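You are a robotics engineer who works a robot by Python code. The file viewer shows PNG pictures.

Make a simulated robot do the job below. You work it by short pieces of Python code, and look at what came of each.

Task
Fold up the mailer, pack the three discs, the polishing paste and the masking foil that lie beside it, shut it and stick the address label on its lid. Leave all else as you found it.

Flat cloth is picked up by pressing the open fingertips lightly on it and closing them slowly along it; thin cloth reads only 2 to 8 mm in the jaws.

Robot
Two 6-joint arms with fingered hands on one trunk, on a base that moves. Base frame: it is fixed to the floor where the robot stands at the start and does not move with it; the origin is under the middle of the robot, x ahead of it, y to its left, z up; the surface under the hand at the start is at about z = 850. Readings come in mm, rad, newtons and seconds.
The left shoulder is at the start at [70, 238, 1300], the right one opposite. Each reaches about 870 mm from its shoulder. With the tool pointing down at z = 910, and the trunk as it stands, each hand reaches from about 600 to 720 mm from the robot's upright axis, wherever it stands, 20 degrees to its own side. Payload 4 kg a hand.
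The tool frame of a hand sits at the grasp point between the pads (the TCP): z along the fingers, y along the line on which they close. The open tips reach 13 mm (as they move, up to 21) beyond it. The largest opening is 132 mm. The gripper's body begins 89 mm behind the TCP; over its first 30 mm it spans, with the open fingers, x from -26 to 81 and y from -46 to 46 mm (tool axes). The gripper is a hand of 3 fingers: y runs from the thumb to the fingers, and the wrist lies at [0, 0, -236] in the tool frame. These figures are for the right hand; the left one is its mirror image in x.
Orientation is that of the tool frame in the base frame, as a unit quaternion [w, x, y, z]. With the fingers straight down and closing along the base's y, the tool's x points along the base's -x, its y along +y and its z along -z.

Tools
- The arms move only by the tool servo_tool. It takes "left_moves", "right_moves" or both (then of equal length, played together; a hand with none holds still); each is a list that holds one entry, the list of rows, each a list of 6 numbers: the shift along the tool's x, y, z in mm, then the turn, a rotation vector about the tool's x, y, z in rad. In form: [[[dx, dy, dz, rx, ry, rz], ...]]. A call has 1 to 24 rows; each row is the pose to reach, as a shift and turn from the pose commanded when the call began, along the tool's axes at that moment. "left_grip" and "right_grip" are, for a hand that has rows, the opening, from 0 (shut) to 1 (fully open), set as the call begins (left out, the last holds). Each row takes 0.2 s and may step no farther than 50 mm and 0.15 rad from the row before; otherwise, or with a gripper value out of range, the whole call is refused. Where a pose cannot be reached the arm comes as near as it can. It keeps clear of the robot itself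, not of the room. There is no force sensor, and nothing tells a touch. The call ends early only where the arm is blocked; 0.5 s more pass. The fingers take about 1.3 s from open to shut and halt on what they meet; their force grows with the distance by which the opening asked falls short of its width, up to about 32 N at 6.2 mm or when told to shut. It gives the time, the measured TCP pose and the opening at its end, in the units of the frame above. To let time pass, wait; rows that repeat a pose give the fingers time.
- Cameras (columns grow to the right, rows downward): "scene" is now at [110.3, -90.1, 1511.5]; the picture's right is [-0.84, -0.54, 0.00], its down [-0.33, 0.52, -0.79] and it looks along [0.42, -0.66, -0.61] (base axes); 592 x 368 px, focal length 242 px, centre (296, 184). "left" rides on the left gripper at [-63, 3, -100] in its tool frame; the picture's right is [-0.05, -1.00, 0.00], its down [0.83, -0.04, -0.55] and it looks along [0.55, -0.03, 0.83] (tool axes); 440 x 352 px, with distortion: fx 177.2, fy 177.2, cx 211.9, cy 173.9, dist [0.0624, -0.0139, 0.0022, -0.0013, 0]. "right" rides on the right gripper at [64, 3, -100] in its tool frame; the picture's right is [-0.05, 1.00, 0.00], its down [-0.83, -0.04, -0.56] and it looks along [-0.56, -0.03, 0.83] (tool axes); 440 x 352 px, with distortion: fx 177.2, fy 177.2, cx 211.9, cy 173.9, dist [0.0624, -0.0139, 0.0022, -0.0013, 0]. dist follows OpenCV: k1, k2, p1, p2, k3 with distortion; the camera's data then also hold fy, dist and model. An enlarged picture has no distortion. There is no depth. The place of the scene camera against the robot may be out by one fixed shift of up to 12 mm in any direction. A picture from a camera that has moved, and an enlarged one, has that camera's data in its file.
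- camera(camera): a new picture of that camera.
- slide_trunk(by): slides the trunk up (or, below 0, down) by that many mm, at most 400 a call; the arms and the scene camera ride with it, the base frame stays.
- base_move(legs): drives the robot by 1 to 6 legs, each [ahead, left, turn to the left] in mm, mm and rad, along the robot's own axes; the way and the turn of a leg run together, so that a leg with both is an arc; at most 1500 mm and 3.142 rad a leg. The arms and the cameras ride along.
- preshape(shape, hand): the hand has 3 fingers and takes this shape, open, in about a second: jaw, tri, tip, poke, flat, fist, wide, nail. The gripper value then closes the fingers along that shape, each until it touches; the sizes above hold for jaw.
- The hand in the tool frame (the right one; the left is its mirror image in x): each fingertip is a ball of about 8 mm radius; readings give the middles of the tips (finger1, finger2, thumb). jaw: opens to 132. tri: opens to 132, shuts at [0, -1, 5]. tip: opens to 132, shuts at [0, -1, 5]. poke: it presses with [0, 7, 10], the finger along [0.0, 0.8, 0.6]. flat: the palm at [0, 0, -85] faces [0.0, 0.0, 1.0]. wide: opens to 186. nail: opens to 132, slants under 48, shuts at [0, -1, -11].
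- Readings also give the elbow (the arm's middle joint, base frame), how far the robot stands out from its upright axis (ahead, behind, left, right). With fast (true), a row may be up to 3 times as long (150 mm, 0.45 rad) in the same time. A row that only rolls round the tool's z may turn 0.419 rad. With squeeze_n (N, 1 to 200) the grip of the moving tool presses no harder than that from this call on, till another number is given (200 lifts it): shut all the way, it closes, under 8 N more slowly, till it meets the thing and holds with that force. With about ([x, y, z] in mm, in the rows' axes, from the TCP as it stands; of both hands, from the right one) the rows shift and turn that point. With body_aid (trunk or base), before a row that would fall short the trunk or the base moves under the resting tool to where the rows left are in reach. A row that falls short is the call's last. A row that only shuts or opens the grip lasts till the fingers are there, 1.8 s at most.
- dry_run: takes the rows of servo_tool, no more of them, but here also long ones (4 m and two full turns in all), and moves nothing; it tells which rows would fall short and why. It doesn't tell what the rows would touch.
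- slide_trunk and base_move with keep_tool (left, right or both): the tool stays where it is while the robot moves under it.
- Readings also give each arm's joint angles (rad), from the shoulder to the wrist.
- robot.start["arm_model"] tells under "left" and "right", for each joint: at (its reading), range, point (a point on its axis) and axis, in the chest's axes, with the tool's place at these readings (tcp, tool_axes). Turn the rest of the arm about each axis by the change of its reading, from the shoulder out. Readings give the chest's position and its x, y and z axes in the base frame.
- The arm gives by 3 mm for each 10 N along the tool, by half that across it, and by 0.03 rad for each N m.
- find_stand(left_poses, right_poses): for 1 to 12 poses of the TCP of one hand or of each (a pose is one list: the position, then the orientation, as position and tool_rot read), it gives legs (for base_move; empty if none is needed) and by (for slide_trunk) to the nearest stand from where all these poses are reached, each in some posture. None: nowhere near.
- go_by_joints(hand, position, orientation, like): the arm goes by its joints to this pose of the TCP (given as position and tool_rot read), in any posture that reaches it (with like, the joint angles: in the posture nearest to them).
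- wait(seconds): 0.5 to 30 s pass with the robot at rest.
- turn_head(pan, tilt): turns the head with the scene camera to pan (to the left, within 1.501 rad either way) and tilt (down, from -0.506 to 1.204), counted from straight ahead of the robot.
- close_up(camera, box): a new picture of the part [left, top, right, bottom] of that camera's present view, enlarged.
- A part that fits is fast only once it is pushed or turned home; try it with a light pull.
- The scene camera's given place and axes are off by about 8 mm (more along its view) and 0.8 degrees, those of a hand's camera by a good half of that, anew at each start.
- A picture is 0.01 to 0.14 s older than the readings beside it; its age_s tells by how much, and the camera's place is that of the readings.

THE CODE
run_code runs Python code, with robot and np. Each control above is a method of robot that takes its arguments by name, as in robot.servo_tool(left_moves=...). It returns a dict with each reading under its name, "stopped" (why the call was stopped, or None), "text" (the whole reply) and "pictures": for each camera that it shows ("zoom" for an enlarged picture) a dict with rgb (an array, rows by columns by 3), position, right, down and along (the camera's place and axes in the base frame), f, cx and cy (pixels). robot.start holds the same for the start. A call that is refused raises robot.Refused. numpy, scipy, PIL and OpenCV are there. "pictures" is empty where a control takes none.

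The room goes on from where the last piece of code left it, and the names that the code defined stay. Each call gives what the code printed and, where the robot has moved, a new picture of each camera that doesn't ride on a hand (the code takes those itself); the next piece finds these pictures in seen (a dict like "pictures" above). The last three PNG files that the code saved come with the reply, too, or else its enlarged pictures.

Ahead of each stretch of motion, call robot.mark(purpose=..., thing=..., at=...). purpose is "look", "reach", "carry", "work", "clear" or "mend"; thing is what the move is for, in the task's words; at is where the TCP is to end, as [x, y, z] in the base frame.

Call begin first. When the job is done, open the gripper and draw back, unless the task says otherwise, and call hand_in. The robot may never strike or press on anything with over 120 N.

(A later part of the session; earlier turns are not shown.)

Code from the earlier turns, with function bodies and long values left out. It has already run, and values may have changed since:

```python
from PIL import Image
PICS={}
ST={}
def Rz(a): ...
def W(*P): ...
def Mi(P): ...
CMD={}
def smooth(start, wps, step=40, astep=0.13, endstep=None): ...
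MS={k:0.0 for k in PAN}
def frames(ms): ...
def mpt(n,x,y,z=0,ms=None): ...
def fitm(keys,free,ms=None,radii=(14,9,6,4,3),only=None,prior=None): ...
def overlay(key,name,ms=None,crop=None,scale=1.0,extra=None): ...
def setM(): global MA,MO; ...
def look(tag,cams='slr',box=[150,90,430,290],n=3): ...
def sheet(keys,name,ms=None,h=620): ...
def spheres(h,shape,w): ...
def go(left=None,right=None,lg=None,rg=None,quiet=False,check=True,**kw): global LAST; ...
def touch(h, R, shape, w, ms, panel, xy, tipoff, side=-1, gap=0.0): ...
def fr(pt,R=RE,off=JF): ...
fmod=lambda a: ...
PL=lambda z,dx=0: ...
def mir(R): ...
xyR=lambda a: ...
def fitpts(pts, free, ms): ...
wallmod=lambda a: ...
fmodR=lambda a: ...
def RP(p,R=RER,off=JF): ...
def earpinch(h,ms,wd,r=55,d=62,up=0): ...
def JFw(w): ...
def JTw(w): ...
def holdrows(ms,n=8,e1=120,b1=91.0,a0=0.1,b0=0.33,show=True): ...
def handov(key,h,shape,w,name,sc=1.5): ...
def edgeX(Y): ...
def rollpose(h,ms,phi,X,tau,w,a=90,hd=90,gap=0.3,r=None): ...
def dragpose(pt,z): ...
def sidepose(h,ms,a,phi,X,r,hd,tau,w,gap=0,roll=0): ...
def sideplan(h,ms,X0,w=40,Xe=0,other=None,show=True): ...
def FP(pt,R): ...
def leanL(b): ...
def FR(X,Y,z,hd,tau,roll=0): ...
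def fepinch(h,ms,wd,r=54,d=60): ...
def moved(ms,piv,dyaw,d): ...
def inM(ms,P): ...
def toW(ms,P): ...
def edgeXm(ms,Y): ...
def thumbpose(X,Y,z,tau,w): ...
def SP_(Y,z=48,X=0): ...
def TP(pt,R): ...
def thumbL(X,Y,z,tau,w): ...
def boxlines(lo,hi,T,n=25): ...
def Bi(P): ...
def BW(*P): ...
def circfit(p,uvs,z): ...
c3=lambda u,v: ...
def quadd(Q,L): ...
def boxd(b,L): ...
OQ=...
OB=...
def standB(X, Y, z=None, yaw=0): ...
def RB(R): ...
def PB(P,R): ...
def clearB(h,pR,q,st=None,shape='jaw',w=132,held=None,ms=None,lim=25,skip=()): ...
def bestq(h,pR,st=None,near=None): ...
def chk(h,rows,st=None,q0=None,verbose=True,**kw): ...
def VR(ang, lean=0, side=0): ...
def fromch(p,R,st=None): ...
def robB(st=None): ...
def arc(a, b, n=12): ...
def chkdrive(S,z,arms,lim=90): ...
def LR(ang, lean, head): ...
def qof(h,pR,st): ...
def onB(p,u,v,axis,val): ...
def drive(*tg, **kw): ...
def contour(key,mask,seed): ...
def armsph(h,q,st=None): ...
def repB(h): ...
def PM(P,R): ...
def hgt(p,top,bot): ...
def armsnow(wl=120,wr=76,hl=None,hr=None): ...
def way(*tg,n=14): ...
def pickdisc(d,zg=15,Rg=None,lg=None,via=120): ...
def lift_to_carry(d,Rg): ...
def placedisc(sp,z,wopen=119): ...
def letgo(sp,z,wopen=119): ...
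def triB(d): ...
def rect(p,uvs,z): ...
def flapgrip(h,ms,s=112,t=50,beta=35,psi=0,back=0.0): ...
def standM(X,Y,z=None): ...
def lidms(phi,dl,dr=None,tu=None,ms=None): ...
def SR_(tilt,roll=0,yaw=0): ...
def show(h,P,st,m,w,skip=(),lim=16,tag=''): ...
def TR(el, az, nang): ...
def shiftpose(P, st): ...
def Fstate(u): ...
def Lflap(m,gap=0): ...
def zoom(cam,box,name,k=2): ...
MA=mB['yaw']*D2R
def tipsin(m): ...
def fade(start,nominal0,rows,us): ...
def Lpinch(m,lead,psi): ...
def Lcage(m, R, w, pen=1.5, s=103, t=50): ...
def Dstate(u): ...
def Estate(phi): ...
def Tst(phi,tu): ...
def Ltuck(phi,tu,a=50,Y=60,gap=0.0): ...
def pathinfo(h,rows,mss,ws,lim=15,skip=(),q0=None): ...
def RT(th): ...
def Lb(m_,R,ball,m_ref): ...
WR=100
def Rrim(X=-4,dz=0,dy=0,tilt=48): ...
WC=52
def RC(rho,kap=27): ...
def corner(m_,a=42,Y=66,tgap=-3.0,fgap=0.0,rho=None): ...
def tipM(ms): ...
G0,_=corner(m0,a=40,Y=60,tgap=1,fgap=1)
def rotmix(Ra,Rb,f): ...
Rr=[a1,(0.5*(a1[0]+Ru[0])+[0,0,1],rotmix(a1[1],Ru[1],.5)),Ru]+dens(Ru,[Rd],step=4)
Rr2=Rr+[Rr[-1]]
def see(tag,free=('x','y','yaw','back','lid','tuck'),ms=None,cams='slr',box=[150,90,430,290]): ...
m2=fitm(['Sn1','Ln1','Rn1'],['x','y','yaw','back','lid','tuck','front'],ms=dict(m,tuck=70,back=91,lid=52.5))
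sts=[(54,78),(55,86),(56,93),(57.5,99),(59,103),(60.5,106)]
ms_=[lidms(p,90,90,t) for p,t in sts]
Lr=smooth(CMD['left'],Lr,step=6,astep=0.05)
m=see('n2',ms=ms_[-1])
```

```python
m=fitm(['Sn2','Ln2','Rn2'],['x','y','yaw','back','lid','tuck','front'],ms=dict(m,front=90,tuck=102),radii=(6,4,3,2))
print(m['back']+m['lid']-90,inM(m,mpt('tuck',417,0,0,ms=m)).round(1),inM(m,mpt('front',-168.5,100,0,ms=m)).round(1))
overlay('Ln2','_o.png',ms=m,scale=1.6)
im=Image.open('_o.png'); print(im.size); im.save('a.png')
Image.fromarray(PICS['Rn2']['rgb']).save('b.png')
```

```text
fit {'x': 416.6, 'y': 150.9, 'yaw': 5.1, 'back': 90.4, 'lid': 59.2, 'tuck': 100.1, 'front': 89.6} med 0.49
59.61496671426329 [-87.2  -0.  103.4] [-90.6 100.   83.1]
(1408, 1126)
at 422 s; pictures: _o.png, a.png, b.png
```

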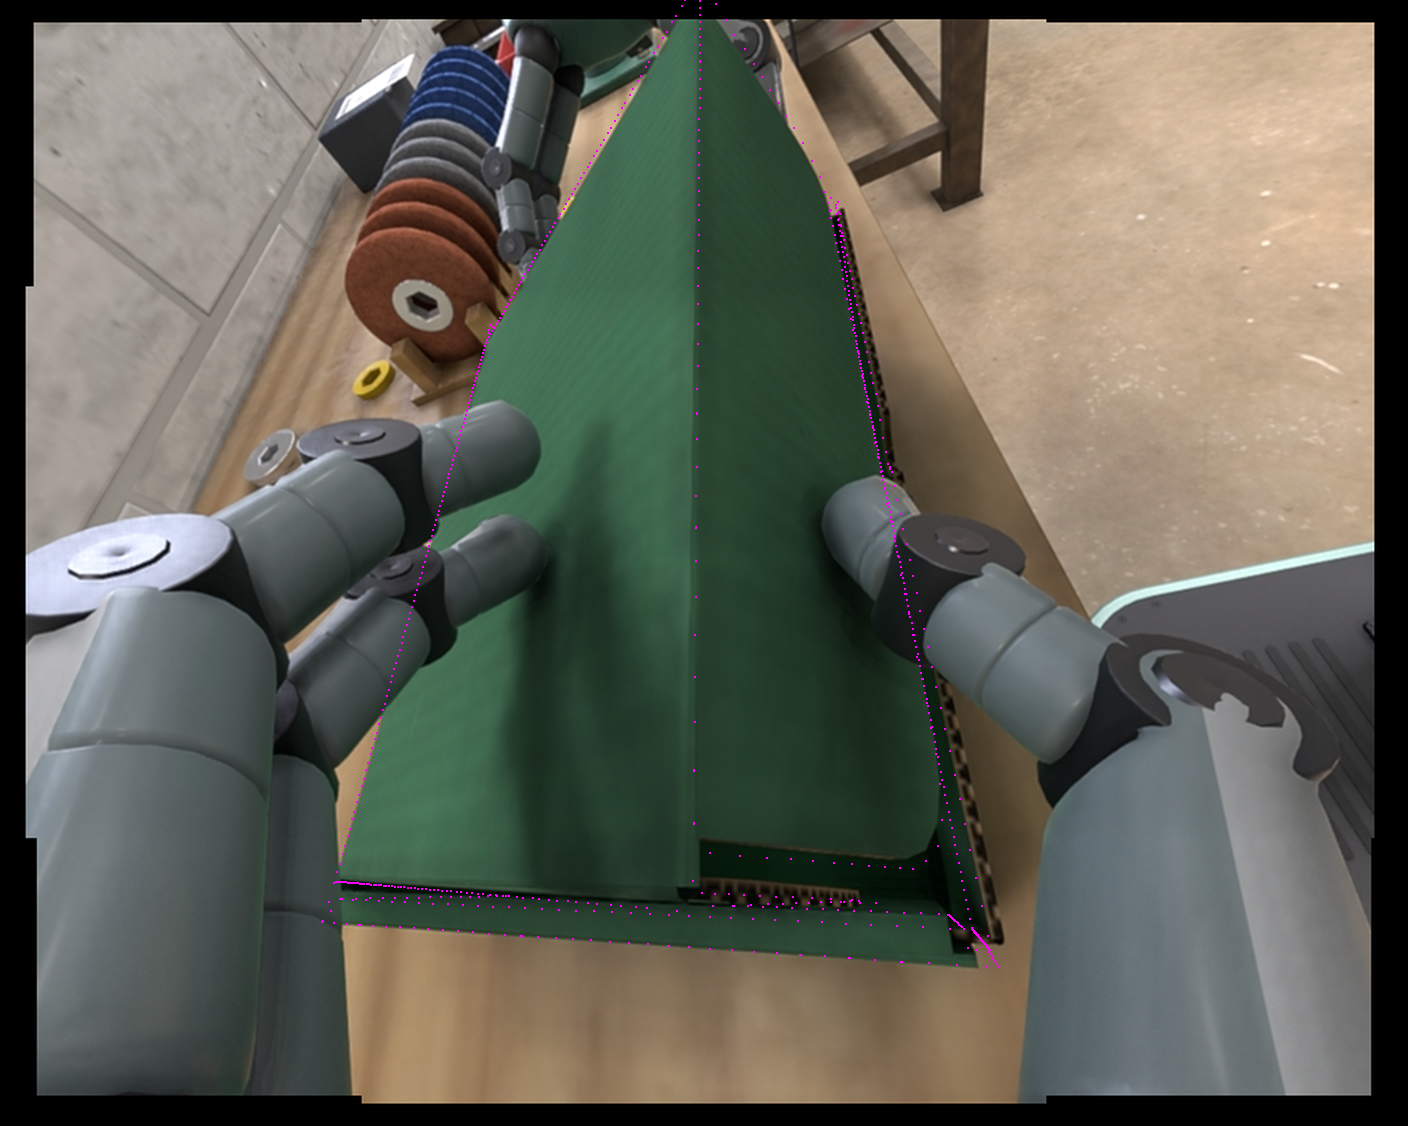

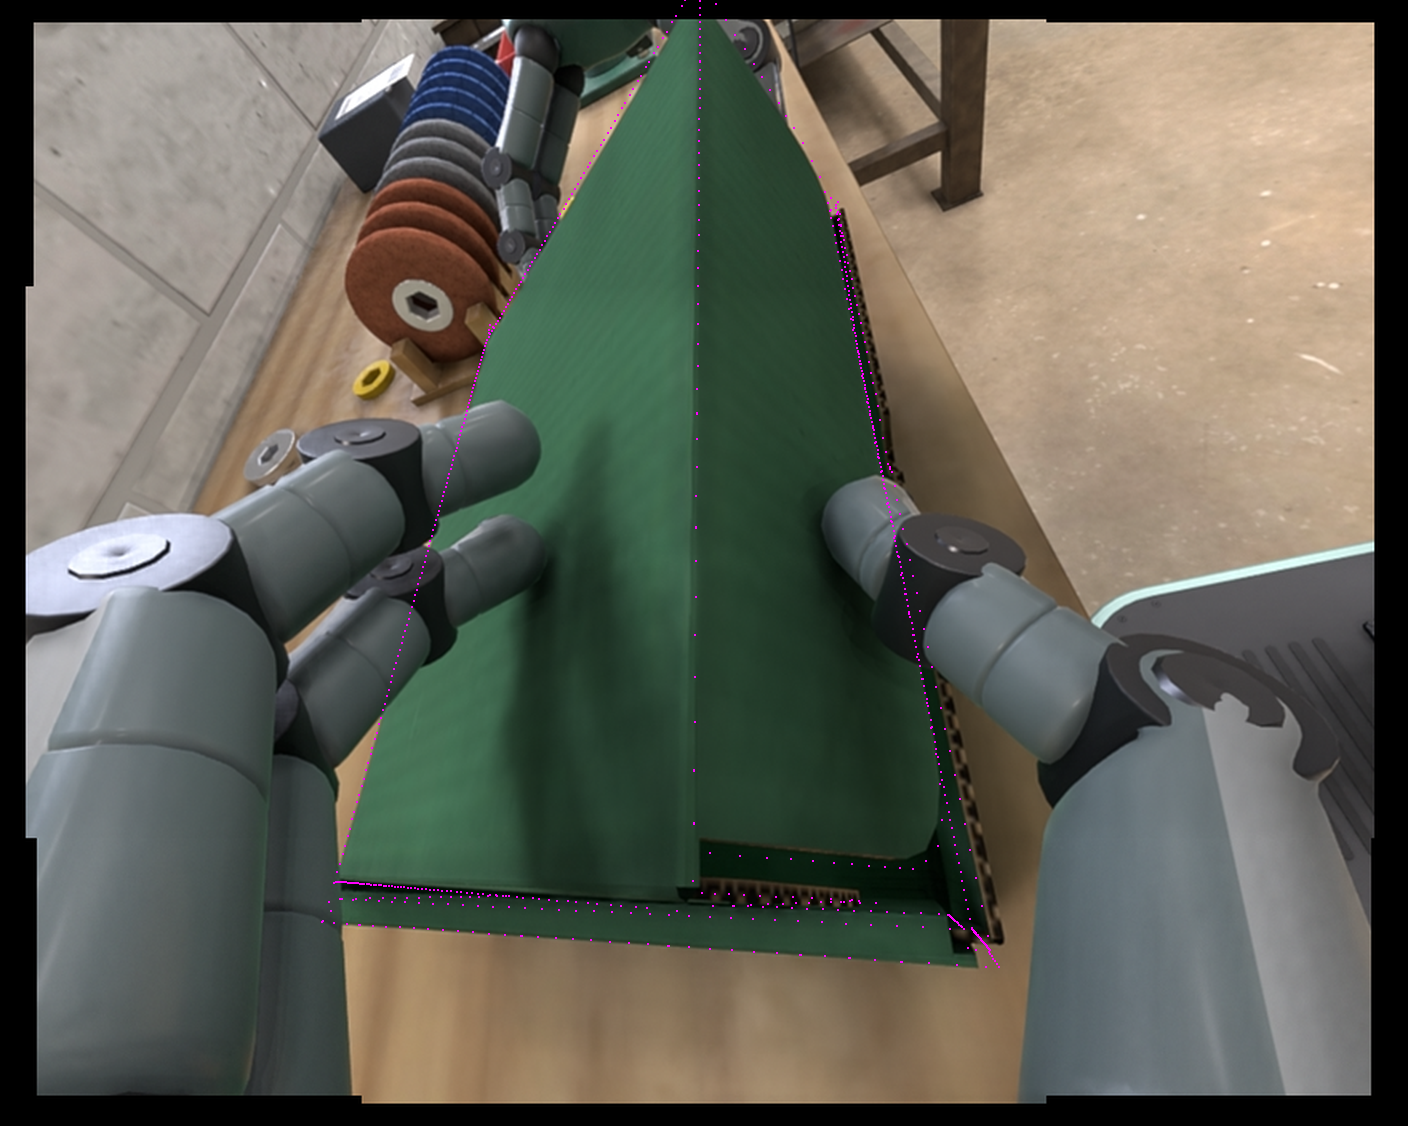

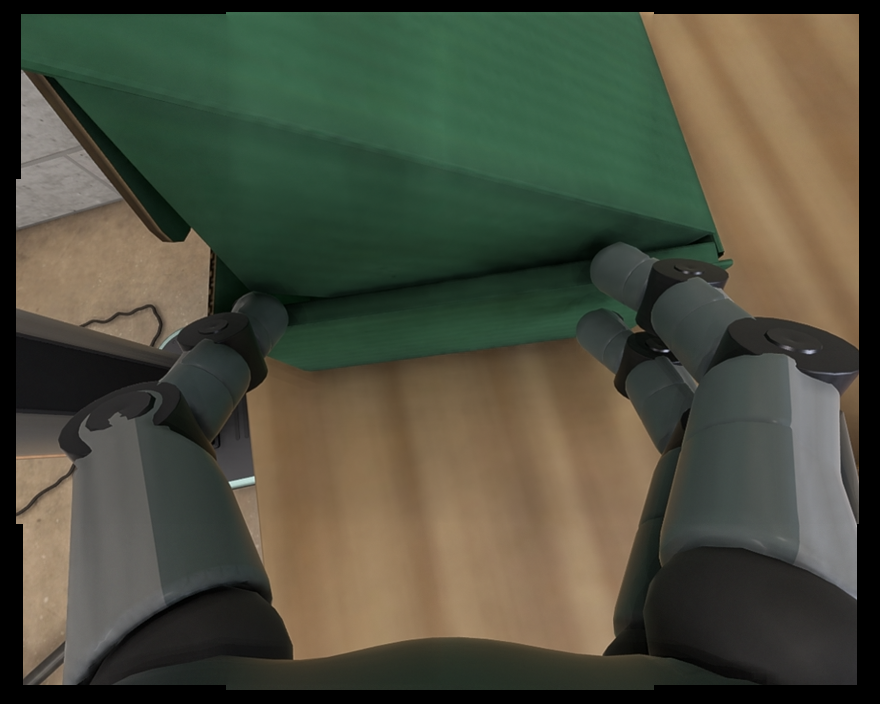

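View /workdir/runs/start0/a.png

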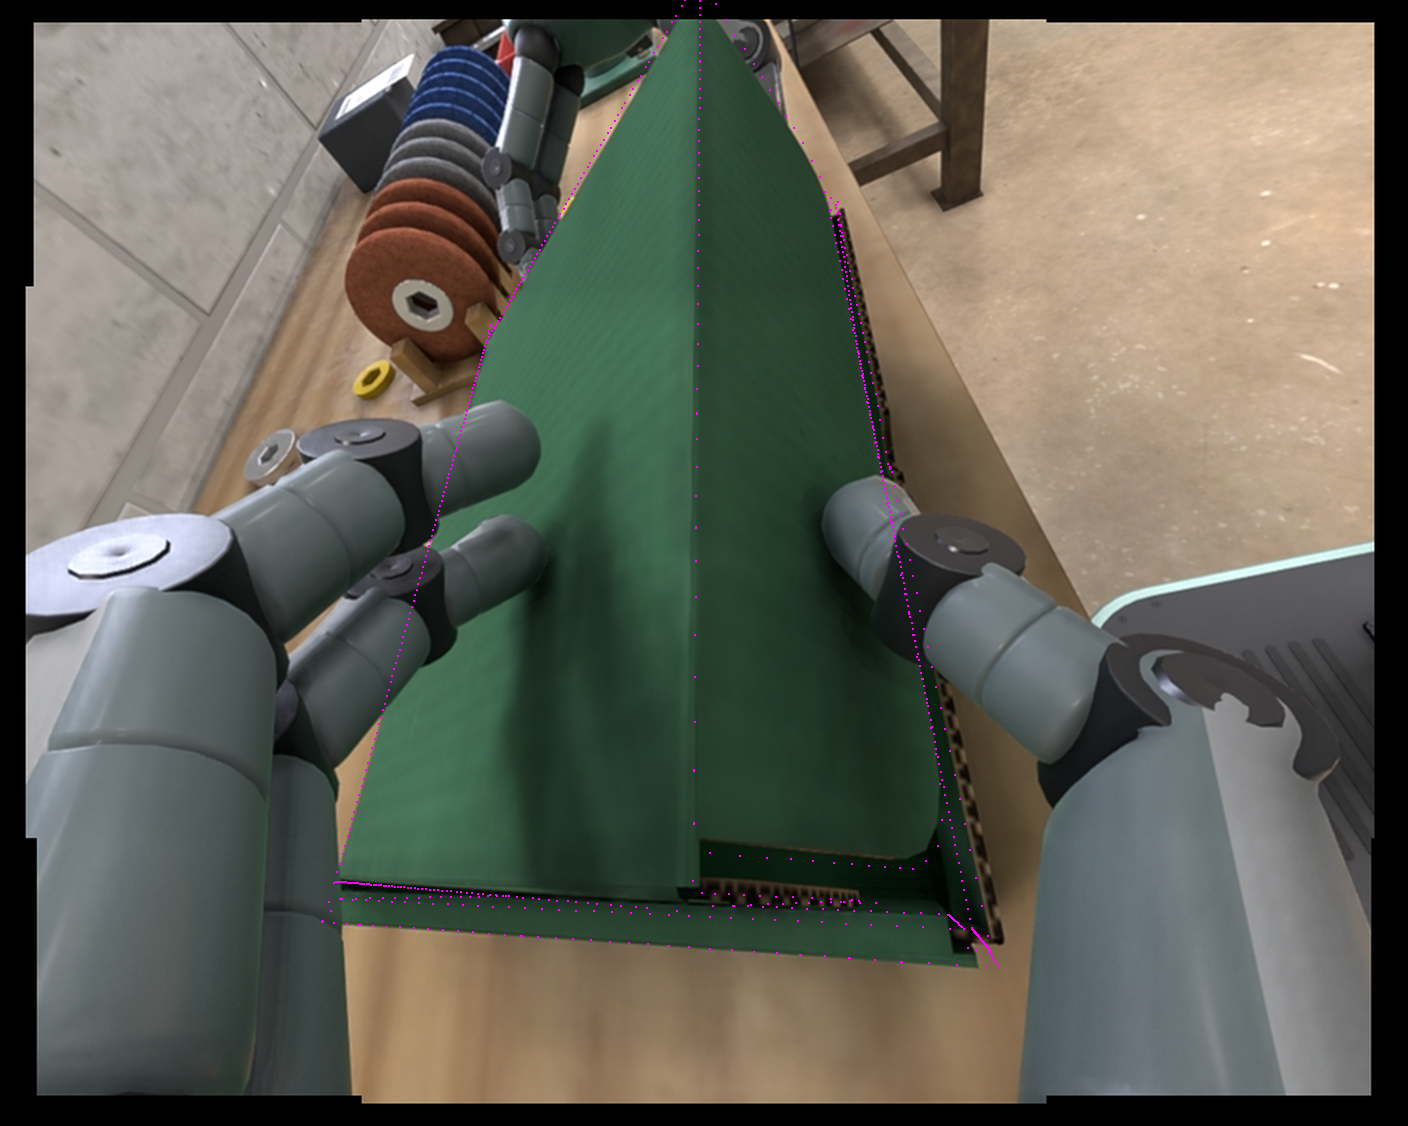

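```python
MS.update(x=416.5,y=150.9,yaw=5.1,back=90.4,front=87.5); setM()
sts=[(61,108.5),(62.5,111),(65,111.5),(68,111),(70.5,109.5),(72.5,108)]
ms_=[lidms(p,90,90,t) for p,t in sts]
Lw=[corner(q,a=40,Y=60,tgap=-2,fgap=-1)[0] for q in ms_]
pathinfo('left',Lw,ms_,[WC],lim=12,skip=('lid','tuck'))
print([tipM(q)[0][[0,2]] for q in ms_])
robot.mark(purpose='work',thing='mailer lid and tuck flap',at=[float(x) for x in Lw[-1][0]])
go(left=Lw)
m=see('n3',ms=lidms(71.5,90,90,102),free=('x','y','yaw','back','lid','tuck'))
```

```text
left rows 6 err 0.0 min margin 0.19 at 0 [ 0.16  0.05  0.    1.52  1.19 -1.52 -0.33] max step 0.07 end [ 0.07  0.06  0.    1.5   1.25 -1.39 -0.62]
   0 [-49.  64. 146.] []
   1 [-48.  64. 142.] []
   2 [-50.  64. 136.] []
   3 [-53.  64. 129.] []
   4 [-56.  64. 123.] [(11.7, 'thtip', 'front')]
   5 [-59.  64. 118.] [(5.6, 'thd', 'front')]
[array([-77.3,  96.4]), array([-74.5,  91.6]), array([-74.1,  84.4]), array([-74.5,  75.9]), array([-76. ,  68.7]), array([-77.3,  62.9])]
left t 423.6 M pos [-62.2  65.  117.3] err [-3.4  1.4 -0.5] rot err [0.004, 0.004, 0.002] w 51.4 tips [[-40.1, 54.8, 144.5], [-25.4, 66.2, 127.6], [-88.8, 62.5, 95.8]]
fit {'x': 418.3, 'y': 150.3, 'yaw': 5.2, 'back': 92.6, 'lid': 68.3, 'tuck': 108.1} med 0.54
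phi 70.9 tip [-80.7  -0.   67.5]
at 424 s; pictures: scene
```

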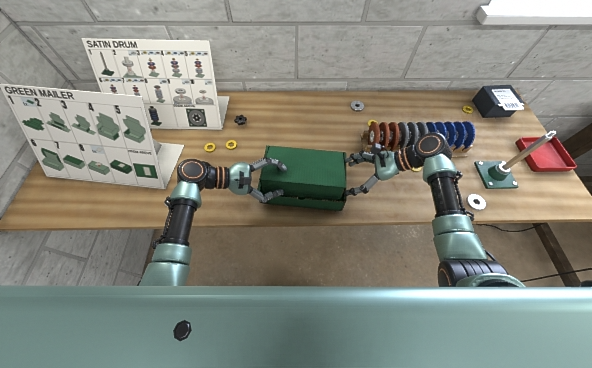

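View /workdir/runs/start0/a.png

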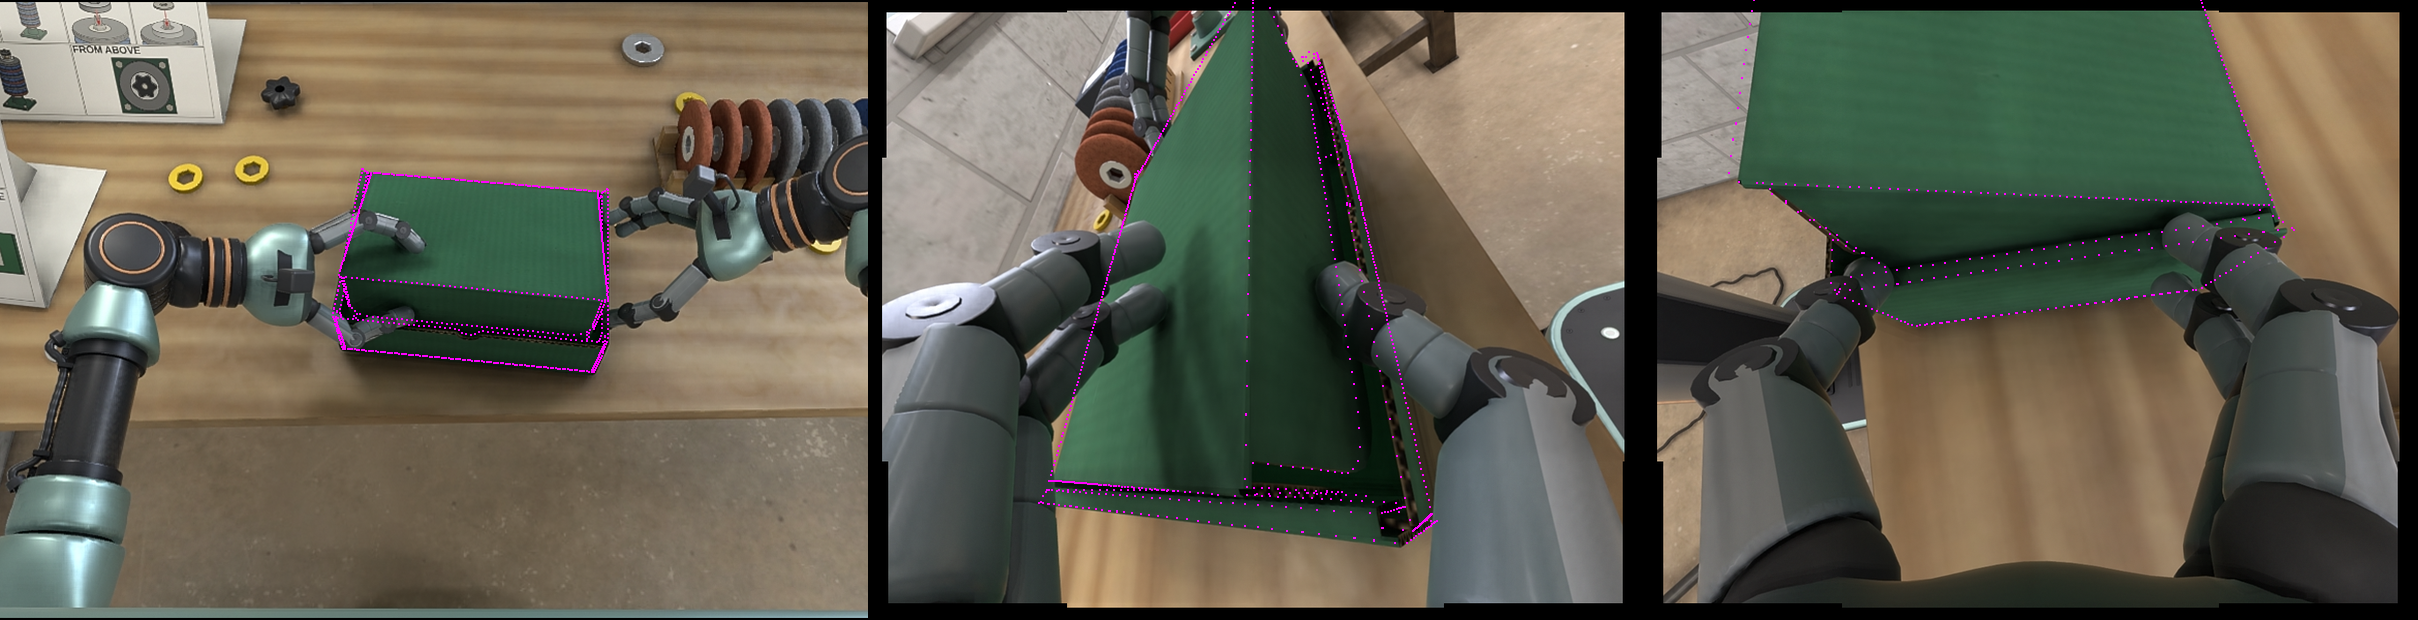

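```python
MS.update(x=417.3,y=150.6,yaw=5.15,back=91.5); setM()
mc=lidms(72.5,90,90,108)
print(Mi(CMD['left'][0]),np.degrees(np.arctan2(*(Rz(MA).T@CMD['left'][1])[[2,0],1])))
f2off=lambda w: np.array([12,w/2+8.5,5.])
nm,C,r_=spheres('left','jaw',WC); print([(n,c.round(1),r) for n,c,r in zip(nm,C,r_) if 'tip' in n])
i2=nm.index('f2tip'); ball=CMD['left'][0]+CMD['left'][1]@C[i2]
Rl_,tl_=frames(mc)['lid']; bl=Rl_.T@(ball-tl_); print('ball on lid',bl.round(1))
W2=72; C2=spheres('left','jaw',W2)[1][i2]
sts=[(73.5,33,99),(75,26,98),(77.5,19,97),(80.5,13,95),(83.5,8,93),(86,5,91),(88,3,90),(89.5,2,89)]
Lw=[];ms_=[]
for p,rho,tu in sts:
    q=lidms(p,90,90,tu); R=RC(rho); b=mpt('lid',*bl,ms=q); Lw.append((b-R@C2,R)); ms_.append(q)
pathinfo('left',Lw,ms_,[W2],lim=14)
print([Mi(P[0]+P[1]@C2).round(1) for P in Lw])
```

```text
[-59.53  63.99 117.77] 36.476109961055386
[('f1tip', array([-12. ,  34.5,   4.5]), np.float64(8.2)), ('f2tip', array([12. , 34.5,  4.5]), np.float64(8.2)), ('thtip', array([  0. , -34.5,   4.5]), np.float64(8.2))]
ball on lid [289.   65.4  -9.2]
left rows 8 err 0.0 min margin 0.18 at 7 [ 0.2   0.04  0.    1.36  1.14 -1.65 -0.08] max step 0.13 end [ 0.2   0.04  0.    1.36  1.14 -1.65 -0.08]
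   0 [-69.  64. 113.] [(-0.7, 'f2tip', 'lid'), (2.7, 'thtip', 'front'), (9.0, 'thtip', 'tuck')]
   1 [-72.  64. 115.] [(-0.7, 'f2tip', 'lid'), (10.5, 'thtip', 'front')]
   2 [-74.  64. 116.] [(-0.7, 'f2tip', 'lid')]
   3 [-76.  64. 114.] [(-0.7, 'f2tip', 'lid')]
   4 [-77.  64. 112.] [(-0.7, 'f2tip', 'lid')]
   5 [-77.  64. 109.] [(-0.7, 'f2tip', 'lid')]
   6 [-77.  64. 107.] [(-0.7, 'f2tip', 'lid')]
   7 [-77.  64. 104.] [(-0.7, 'f2tip', 'lid')]
[array([-25. ,  65.4, 126.1]), array([-26.1,  65.4, 123.1]), array([-27.7,  65.4, 118.1]), array([-29.4,  65.4, 112. ]), array([-30.7,  65.4, 105.8]), array([-31.6,  65.4, 100.6]), array([-32.2,  65.4,  96.4]), array([-32.5,  65.4,  93.3])]
at 424 s; pictures: none, as the robot has not moved
```

```python
W2=60; C2=spheres('left','jaw',W2)[1][i2]
sts=[(73.5,30,99),(75,23,98),(77.5,16,97),(80.5,10,95),(83.5,5,93),(86,2,91),(88,0,90),(89.5,-1,89)]
Lw=[];ms_=[]
for p,rho,tu in sts:
    q=lidms(p,90,90,tu); R=RC(rho); b=mpt('lid',*bl,ms=q); Lw.append((b-R@C2,R)); ms_.append(q)
pathinfo('left',Lw,ms_,[W2],lim=10)
robot.mark(purpose='work',thing='mailer lid',at=[float(x) for x in Lw[-1][0]])
go(left=Lw,lg=W2/132)
m=see('n4',ms=lidms(88,90,90,90),free=('x','y','yaw','back','lid'))
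```

```text
left rows 8 err 0.0 min margin 0.18 at 7 [ 0.24  0.04  0.    1.31  1.13 -1.67 -0.04] max step 0.13 end [ 0.24  0.04  0.    1.31  1.13 -1.67 -0.04]
   0 [-65.  64. 118.] [(-0.7, 'f2tip', 'lid'), (1.9, 'thtip', 'tuck'), (4.8, 'thtip', 'front')]
   1 [-66.  64. 120.] [(-0.7, 'f2tip', 'lid'), (6.4, 'thtip', 'tuck')]
   2 [-68.  64. 120.] [(-0.7, 'f2tip', 'lid'), (9.9, 'thtip', 'tuck')]
   3 [-70.  64. 118.] [(-0.7, 'f2tip', 'lid')]
   4 [-70.  64. 115.] [(-0.7, 'f2tip', 'lid')]
   5 [-71.  64. 112.] [(-0.7, 'f2tip', 'lid')]
   6 [-71.  64. 109.] [(-0.7, 'f2tip', 'lid')]
   7 [-71.  64. 107.] [(-0.7, 'f2tip', 'lid')]
left t 425.7 M pos [-71.3  64.7 107.5] err [-0.5  0.7  0.8] rot err [-0.001, -0.006, -0.004] w 58.8 tips [[-33.1, 54.7, 115.9], [-35.8, 65.2, 94.8], [-110.3, 61.2, 105.0]]
fit {'x': 416.1, 'y': 150.8, 'yaw': 5.2, 'back': 91.4, 'lid': 86.7} med 0.57
phi 88.0 tip [-89.8   0.   16.1]
at 426 s; pictures: scene
```

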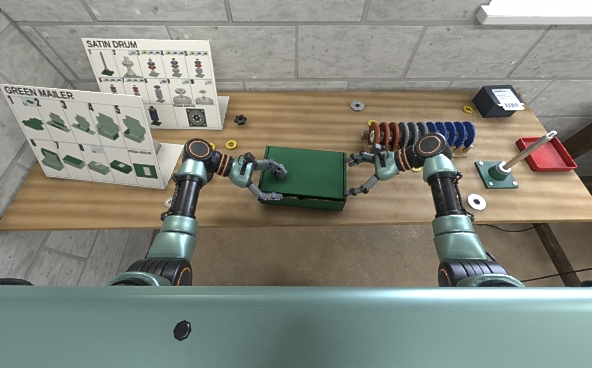

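View /workdir/runs/start0/a.png

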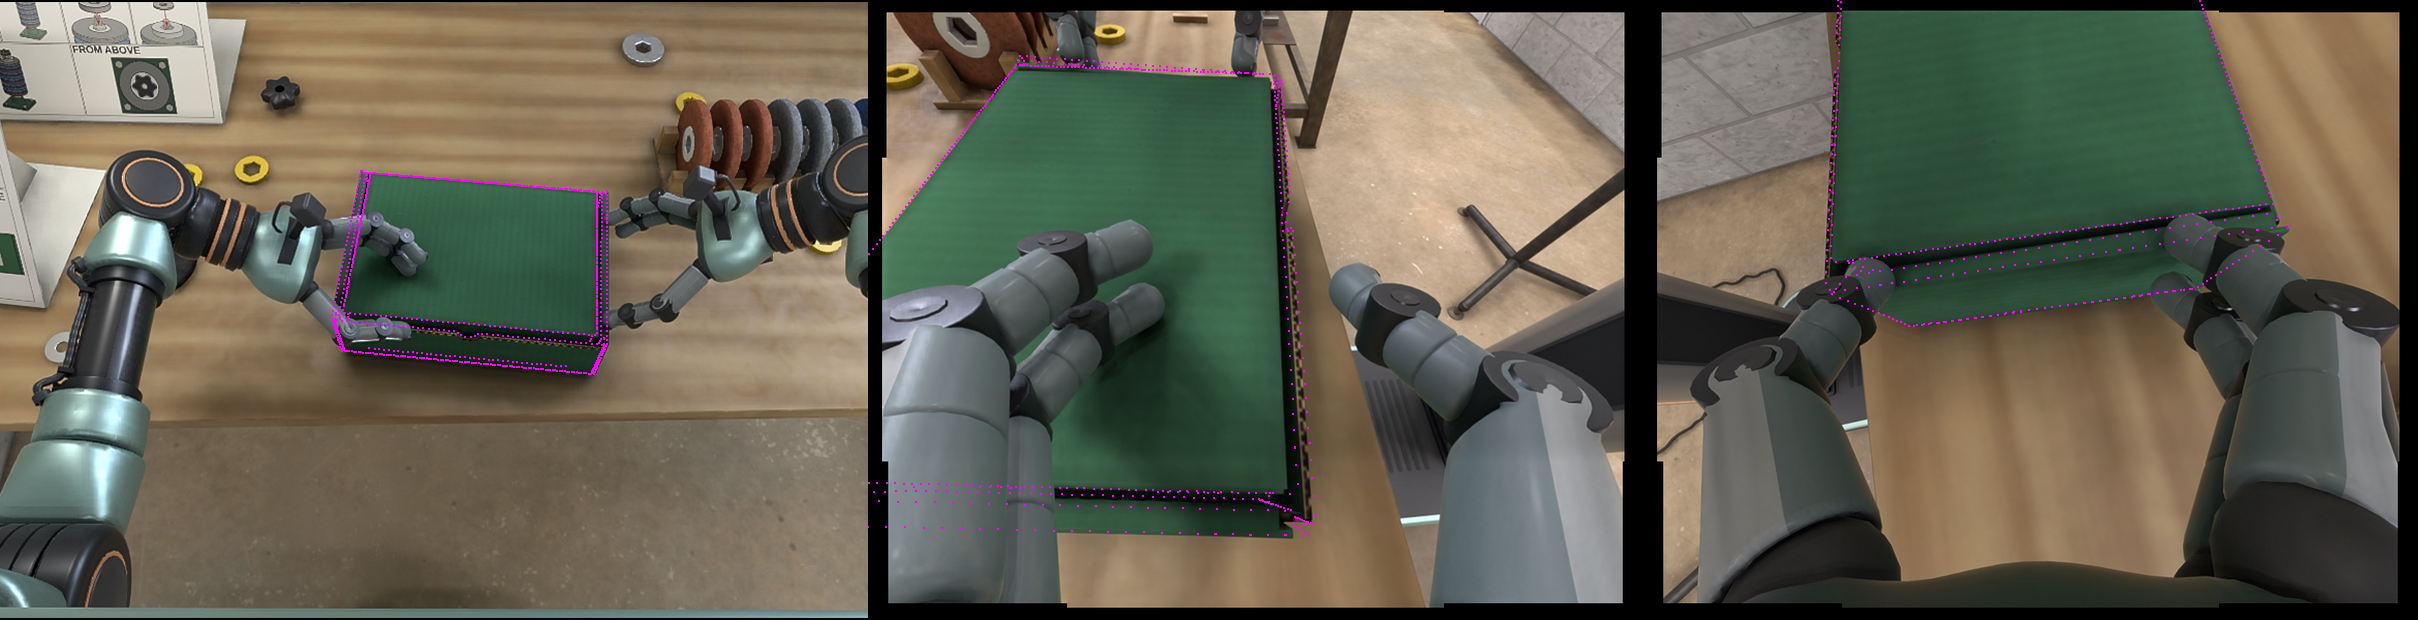

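```python
P0=CMD['left']
Lw=[(P0[0]+[0,0,-3],P0[1]),(P0[0]+[0,0,-6],P0[1])]
robot.mark(purpose='work',thing='mailer lid',at=[float(x) for x in Lw[-1][0]])
go(left=Lw)
m=see('n5',ms=lidms(90.5,90,90,89),free=('x','y','yaw','back','lid'))
```

```text
left t 426.6 M pos [-71.5  64.5  99.7] err [-0.8  0.5 -1. ] rot err [-0.0, -0.007, -0.005] w 59.6 tips [[-33.4, 54.4, 108.1], [-36.0, 65.0, 87.0], [-110.5, 61.0, 97.1]]
fit {'x': 418.0, 'y': 151.4, 'yaw': 5.0, 'back': 92.7, 'lid': 88.4} med 0.81
phi 91.1 tip [-89.   -0.    6.7]
at 427 s; pictures: scene
```

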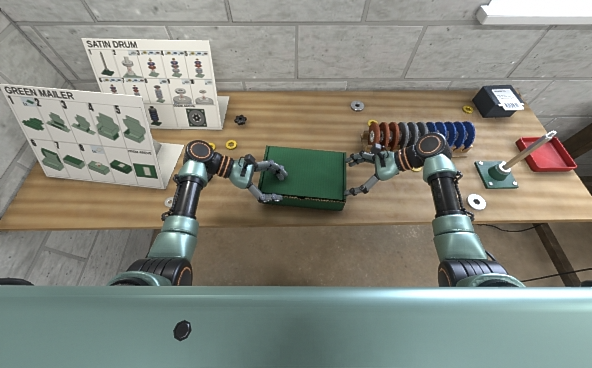

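View /workdir/runs/start0/a.png

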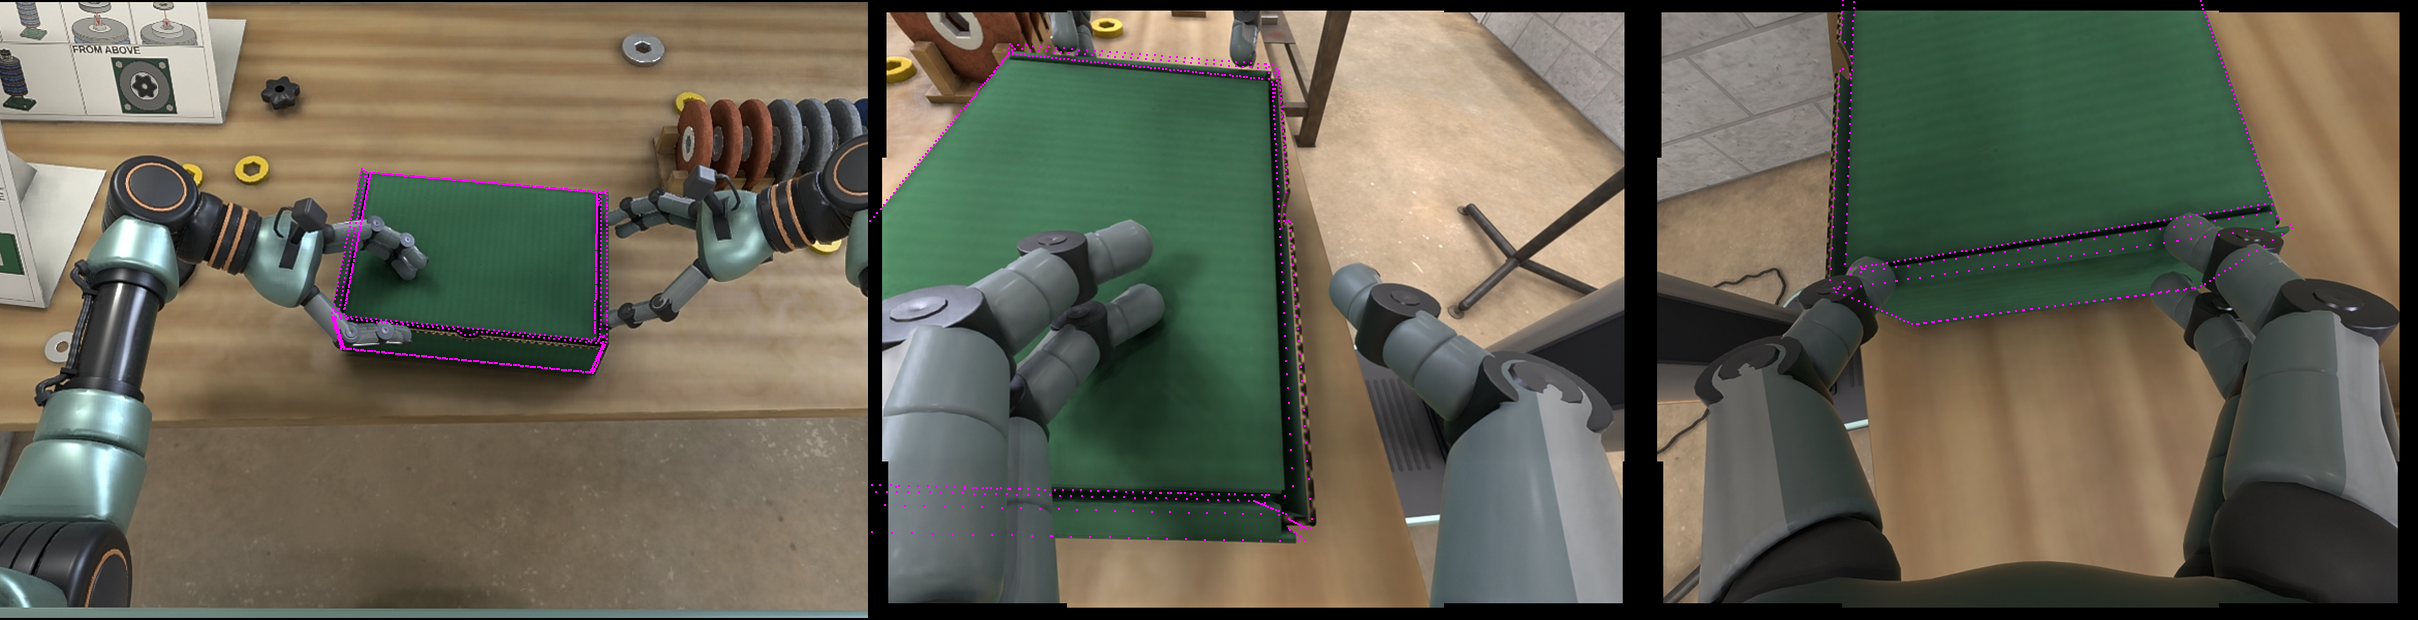

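View /workdir/runs/start0/plac.png

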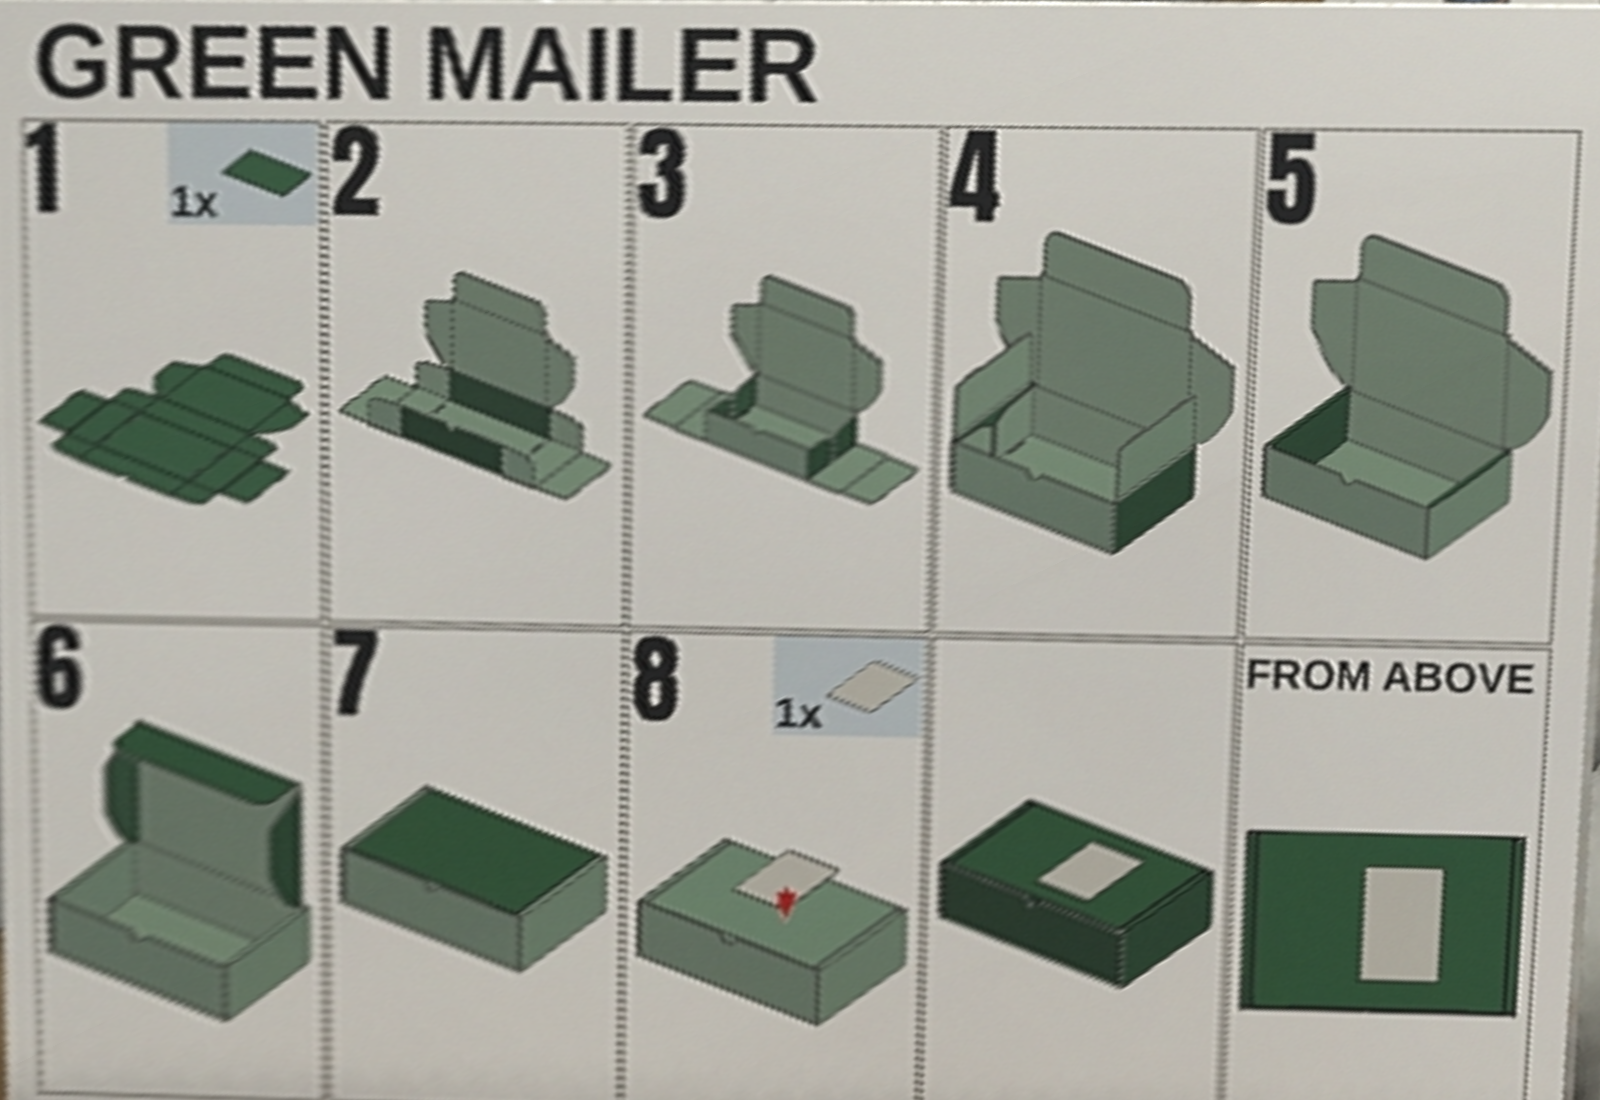

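```python
zoom('scene',[120,135,180,195],'a.png',k=2)
zoom('scene',[465,75,535,125],'b.png',k=2)
print(OB); print(OQ); print(robB()); print(list(ST.keys()))
```

```text
{'table': ([0, -957, -30], [615, 992, 0]), 'wall': ([615, -3000, -850], [800, 3000, 1500]), 'side': ([-3000, 978, -850], [800, 1200, 1500]), 'rack': ([252, -598, 0], [365, -211, 46]), 'spindle': ([156, -675, 0], [180, -651, 228]), 'spl': ([115, -718, 0], [224, -608, 14]), 'tray': ([185, -953, 0], [340, -809, 35]), 'sill': ([553, -2000, 303], [615, -565, 335]), 'disp': ([445, -850, 0], [558, -727, 74]), 'hub': ([138, -693, 0], [198, -633, 50]), 'wheels': ([253, -578, 0], [364, -235, 118])}
{'plac1': [(128, 490, 0), (186, 914, 0), (335, 887, 271), (280, 470, 269)], 'plac2': [(401, 330, 0), (418, 745, 0), (550, 740, 275), (536, 320, 272)], 'foot1': [(134, 495, 1), (188, 923, 1), (380, 899, 1), (325, 471, 1)]}
[-383.11   52.35   -1.19]
['stopped', 't', 'left_position', 'left_tool_rot', 'left_width', 'left_shape', 'left_fingertips', 'left_joint angles', 'left_elbow', 'right_position', 'right_tool_rot', 'right_width', 'right_shape', 'right_fingertips', 'right_joint angles', 'right_elbow', "left joints allow a turn about the tool's z of", 'trunk travel left (down, up)', 'robot x, y, heading', 'stands out', 'chest position', 'chest axes', 'head pan, tilt']
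at 427 s; pictures: a.png, b.png
```

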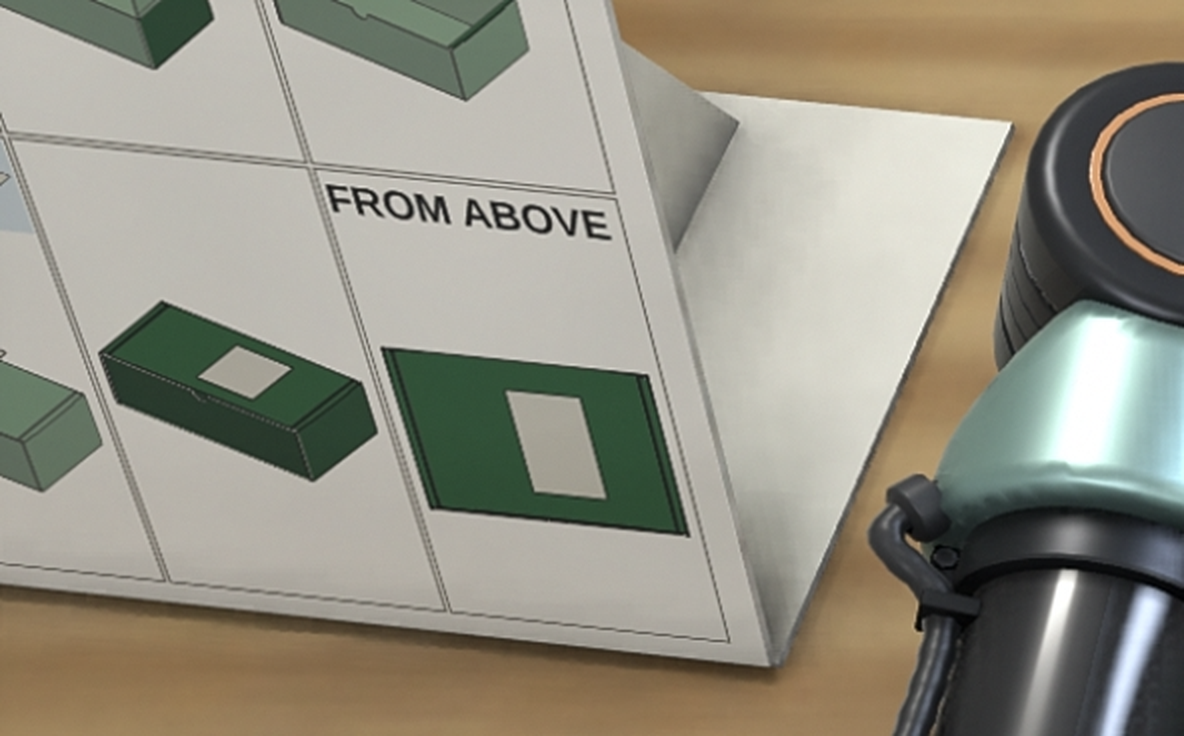

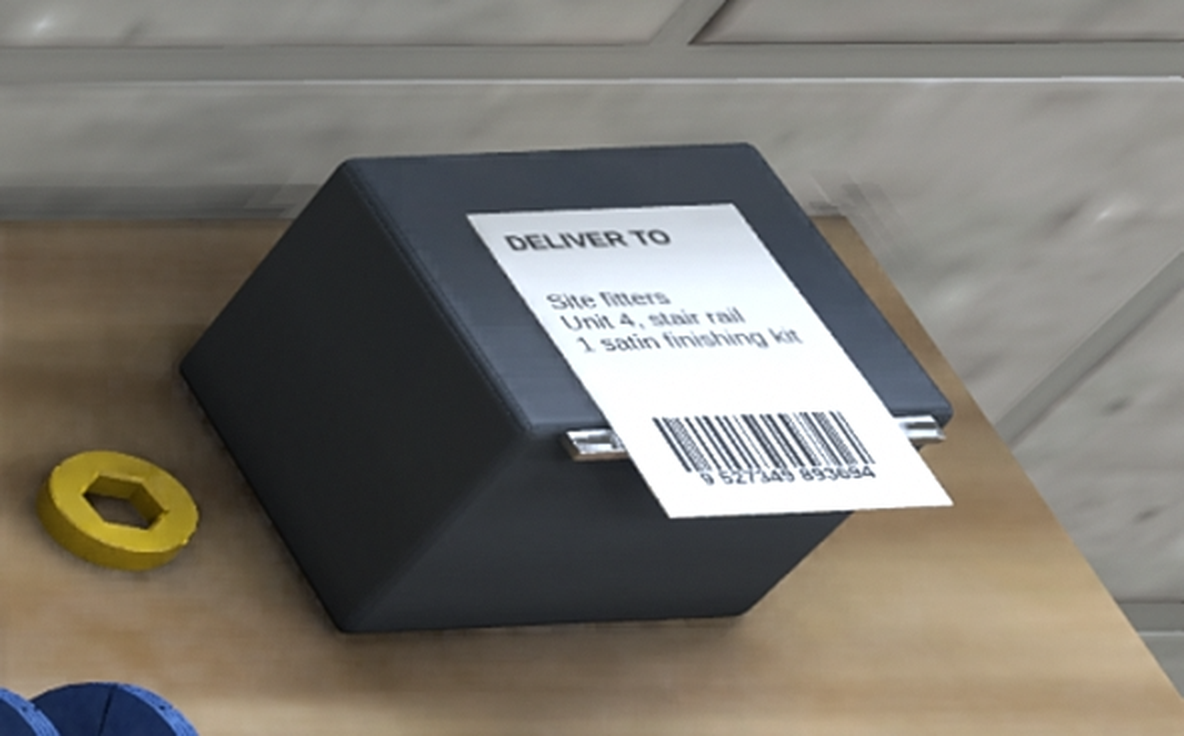

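```python
P0=CMD['left']; P1=CMD['right']
Lw=[(W(Mi(P0[0])+d),P0[1]) for d in ([0,0,8],[0,2,20],[0,6,38])]
Rw=[(W(Mi(P1[0])+d),P1[1]) for d in ([0,0,8],[-1,-4,22],[-5,-12,42])]
chk('right',Rw,w=WR,lim=40)
robot.mark(purpose='clear',thing='mailer lid',at=[float(x) for x in Lw[-1][0]])
go(left=Lw,right=Rw)
m=see('n6',ms=lidms(88,90,90,89),free=('x','y','yaw','back','lid','front'))
```

```text
right rows 3 err 0.0 min margin 0.39 at 2 [ 0.23  0.31  0.    1.5   1.14 -1.62  0.28] max step 0.07 end [ 0.23  0.31  0.    1.5   1.14 -1.62  0.28]
    [(0.6, 'thtip', 'riR', 0), (1.0, 'thtip', 'ouR', 0), (3.4, 'f1tip', 'duR', 0), (3.9, 'thtip', 'inR', 0), (5.6, 'thtip', 'feR', 0), (8.1, 'f1tip', 'lid', 1), (9.2, 'f1tip', 'reR', 0), (19.6, 'thtip', 'front', 0), (31.2, 'f1tip', 'back', 0), (39.5, 'thtip', 'tuck', 2)]
left t 428.4 M pos [-70.9  71.3 139.1] err [-0.2  1.3  0.4] rot err [-0.002, -0.003, -0.004] w 60.2 tips [[-32.7, 61.2, 147.3], [-33.0, 72.5, 125.8], [-109.9, 67.8, 136.7]]
right t 428.4 M pos [ -17.9 -153.8  128.8] err [-3.4  1.2  1.4] rot err [-0.002, -0.001, 0.001] w 100.1 tips [[41.6, -146.0, 129.6], [38.6, -162.4, 112.4], [-76.2, -145.6, 129.6]]
fit {'x': 415.1, 'y': 150.7, 'yaw': 5.2, 'back': 91.7, 'lid': 87.5, 'front': 91.2} med 0.95
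phi 89.1 tip [-90.1  -0.   12.8]
at 428 s; pictures: scene
```

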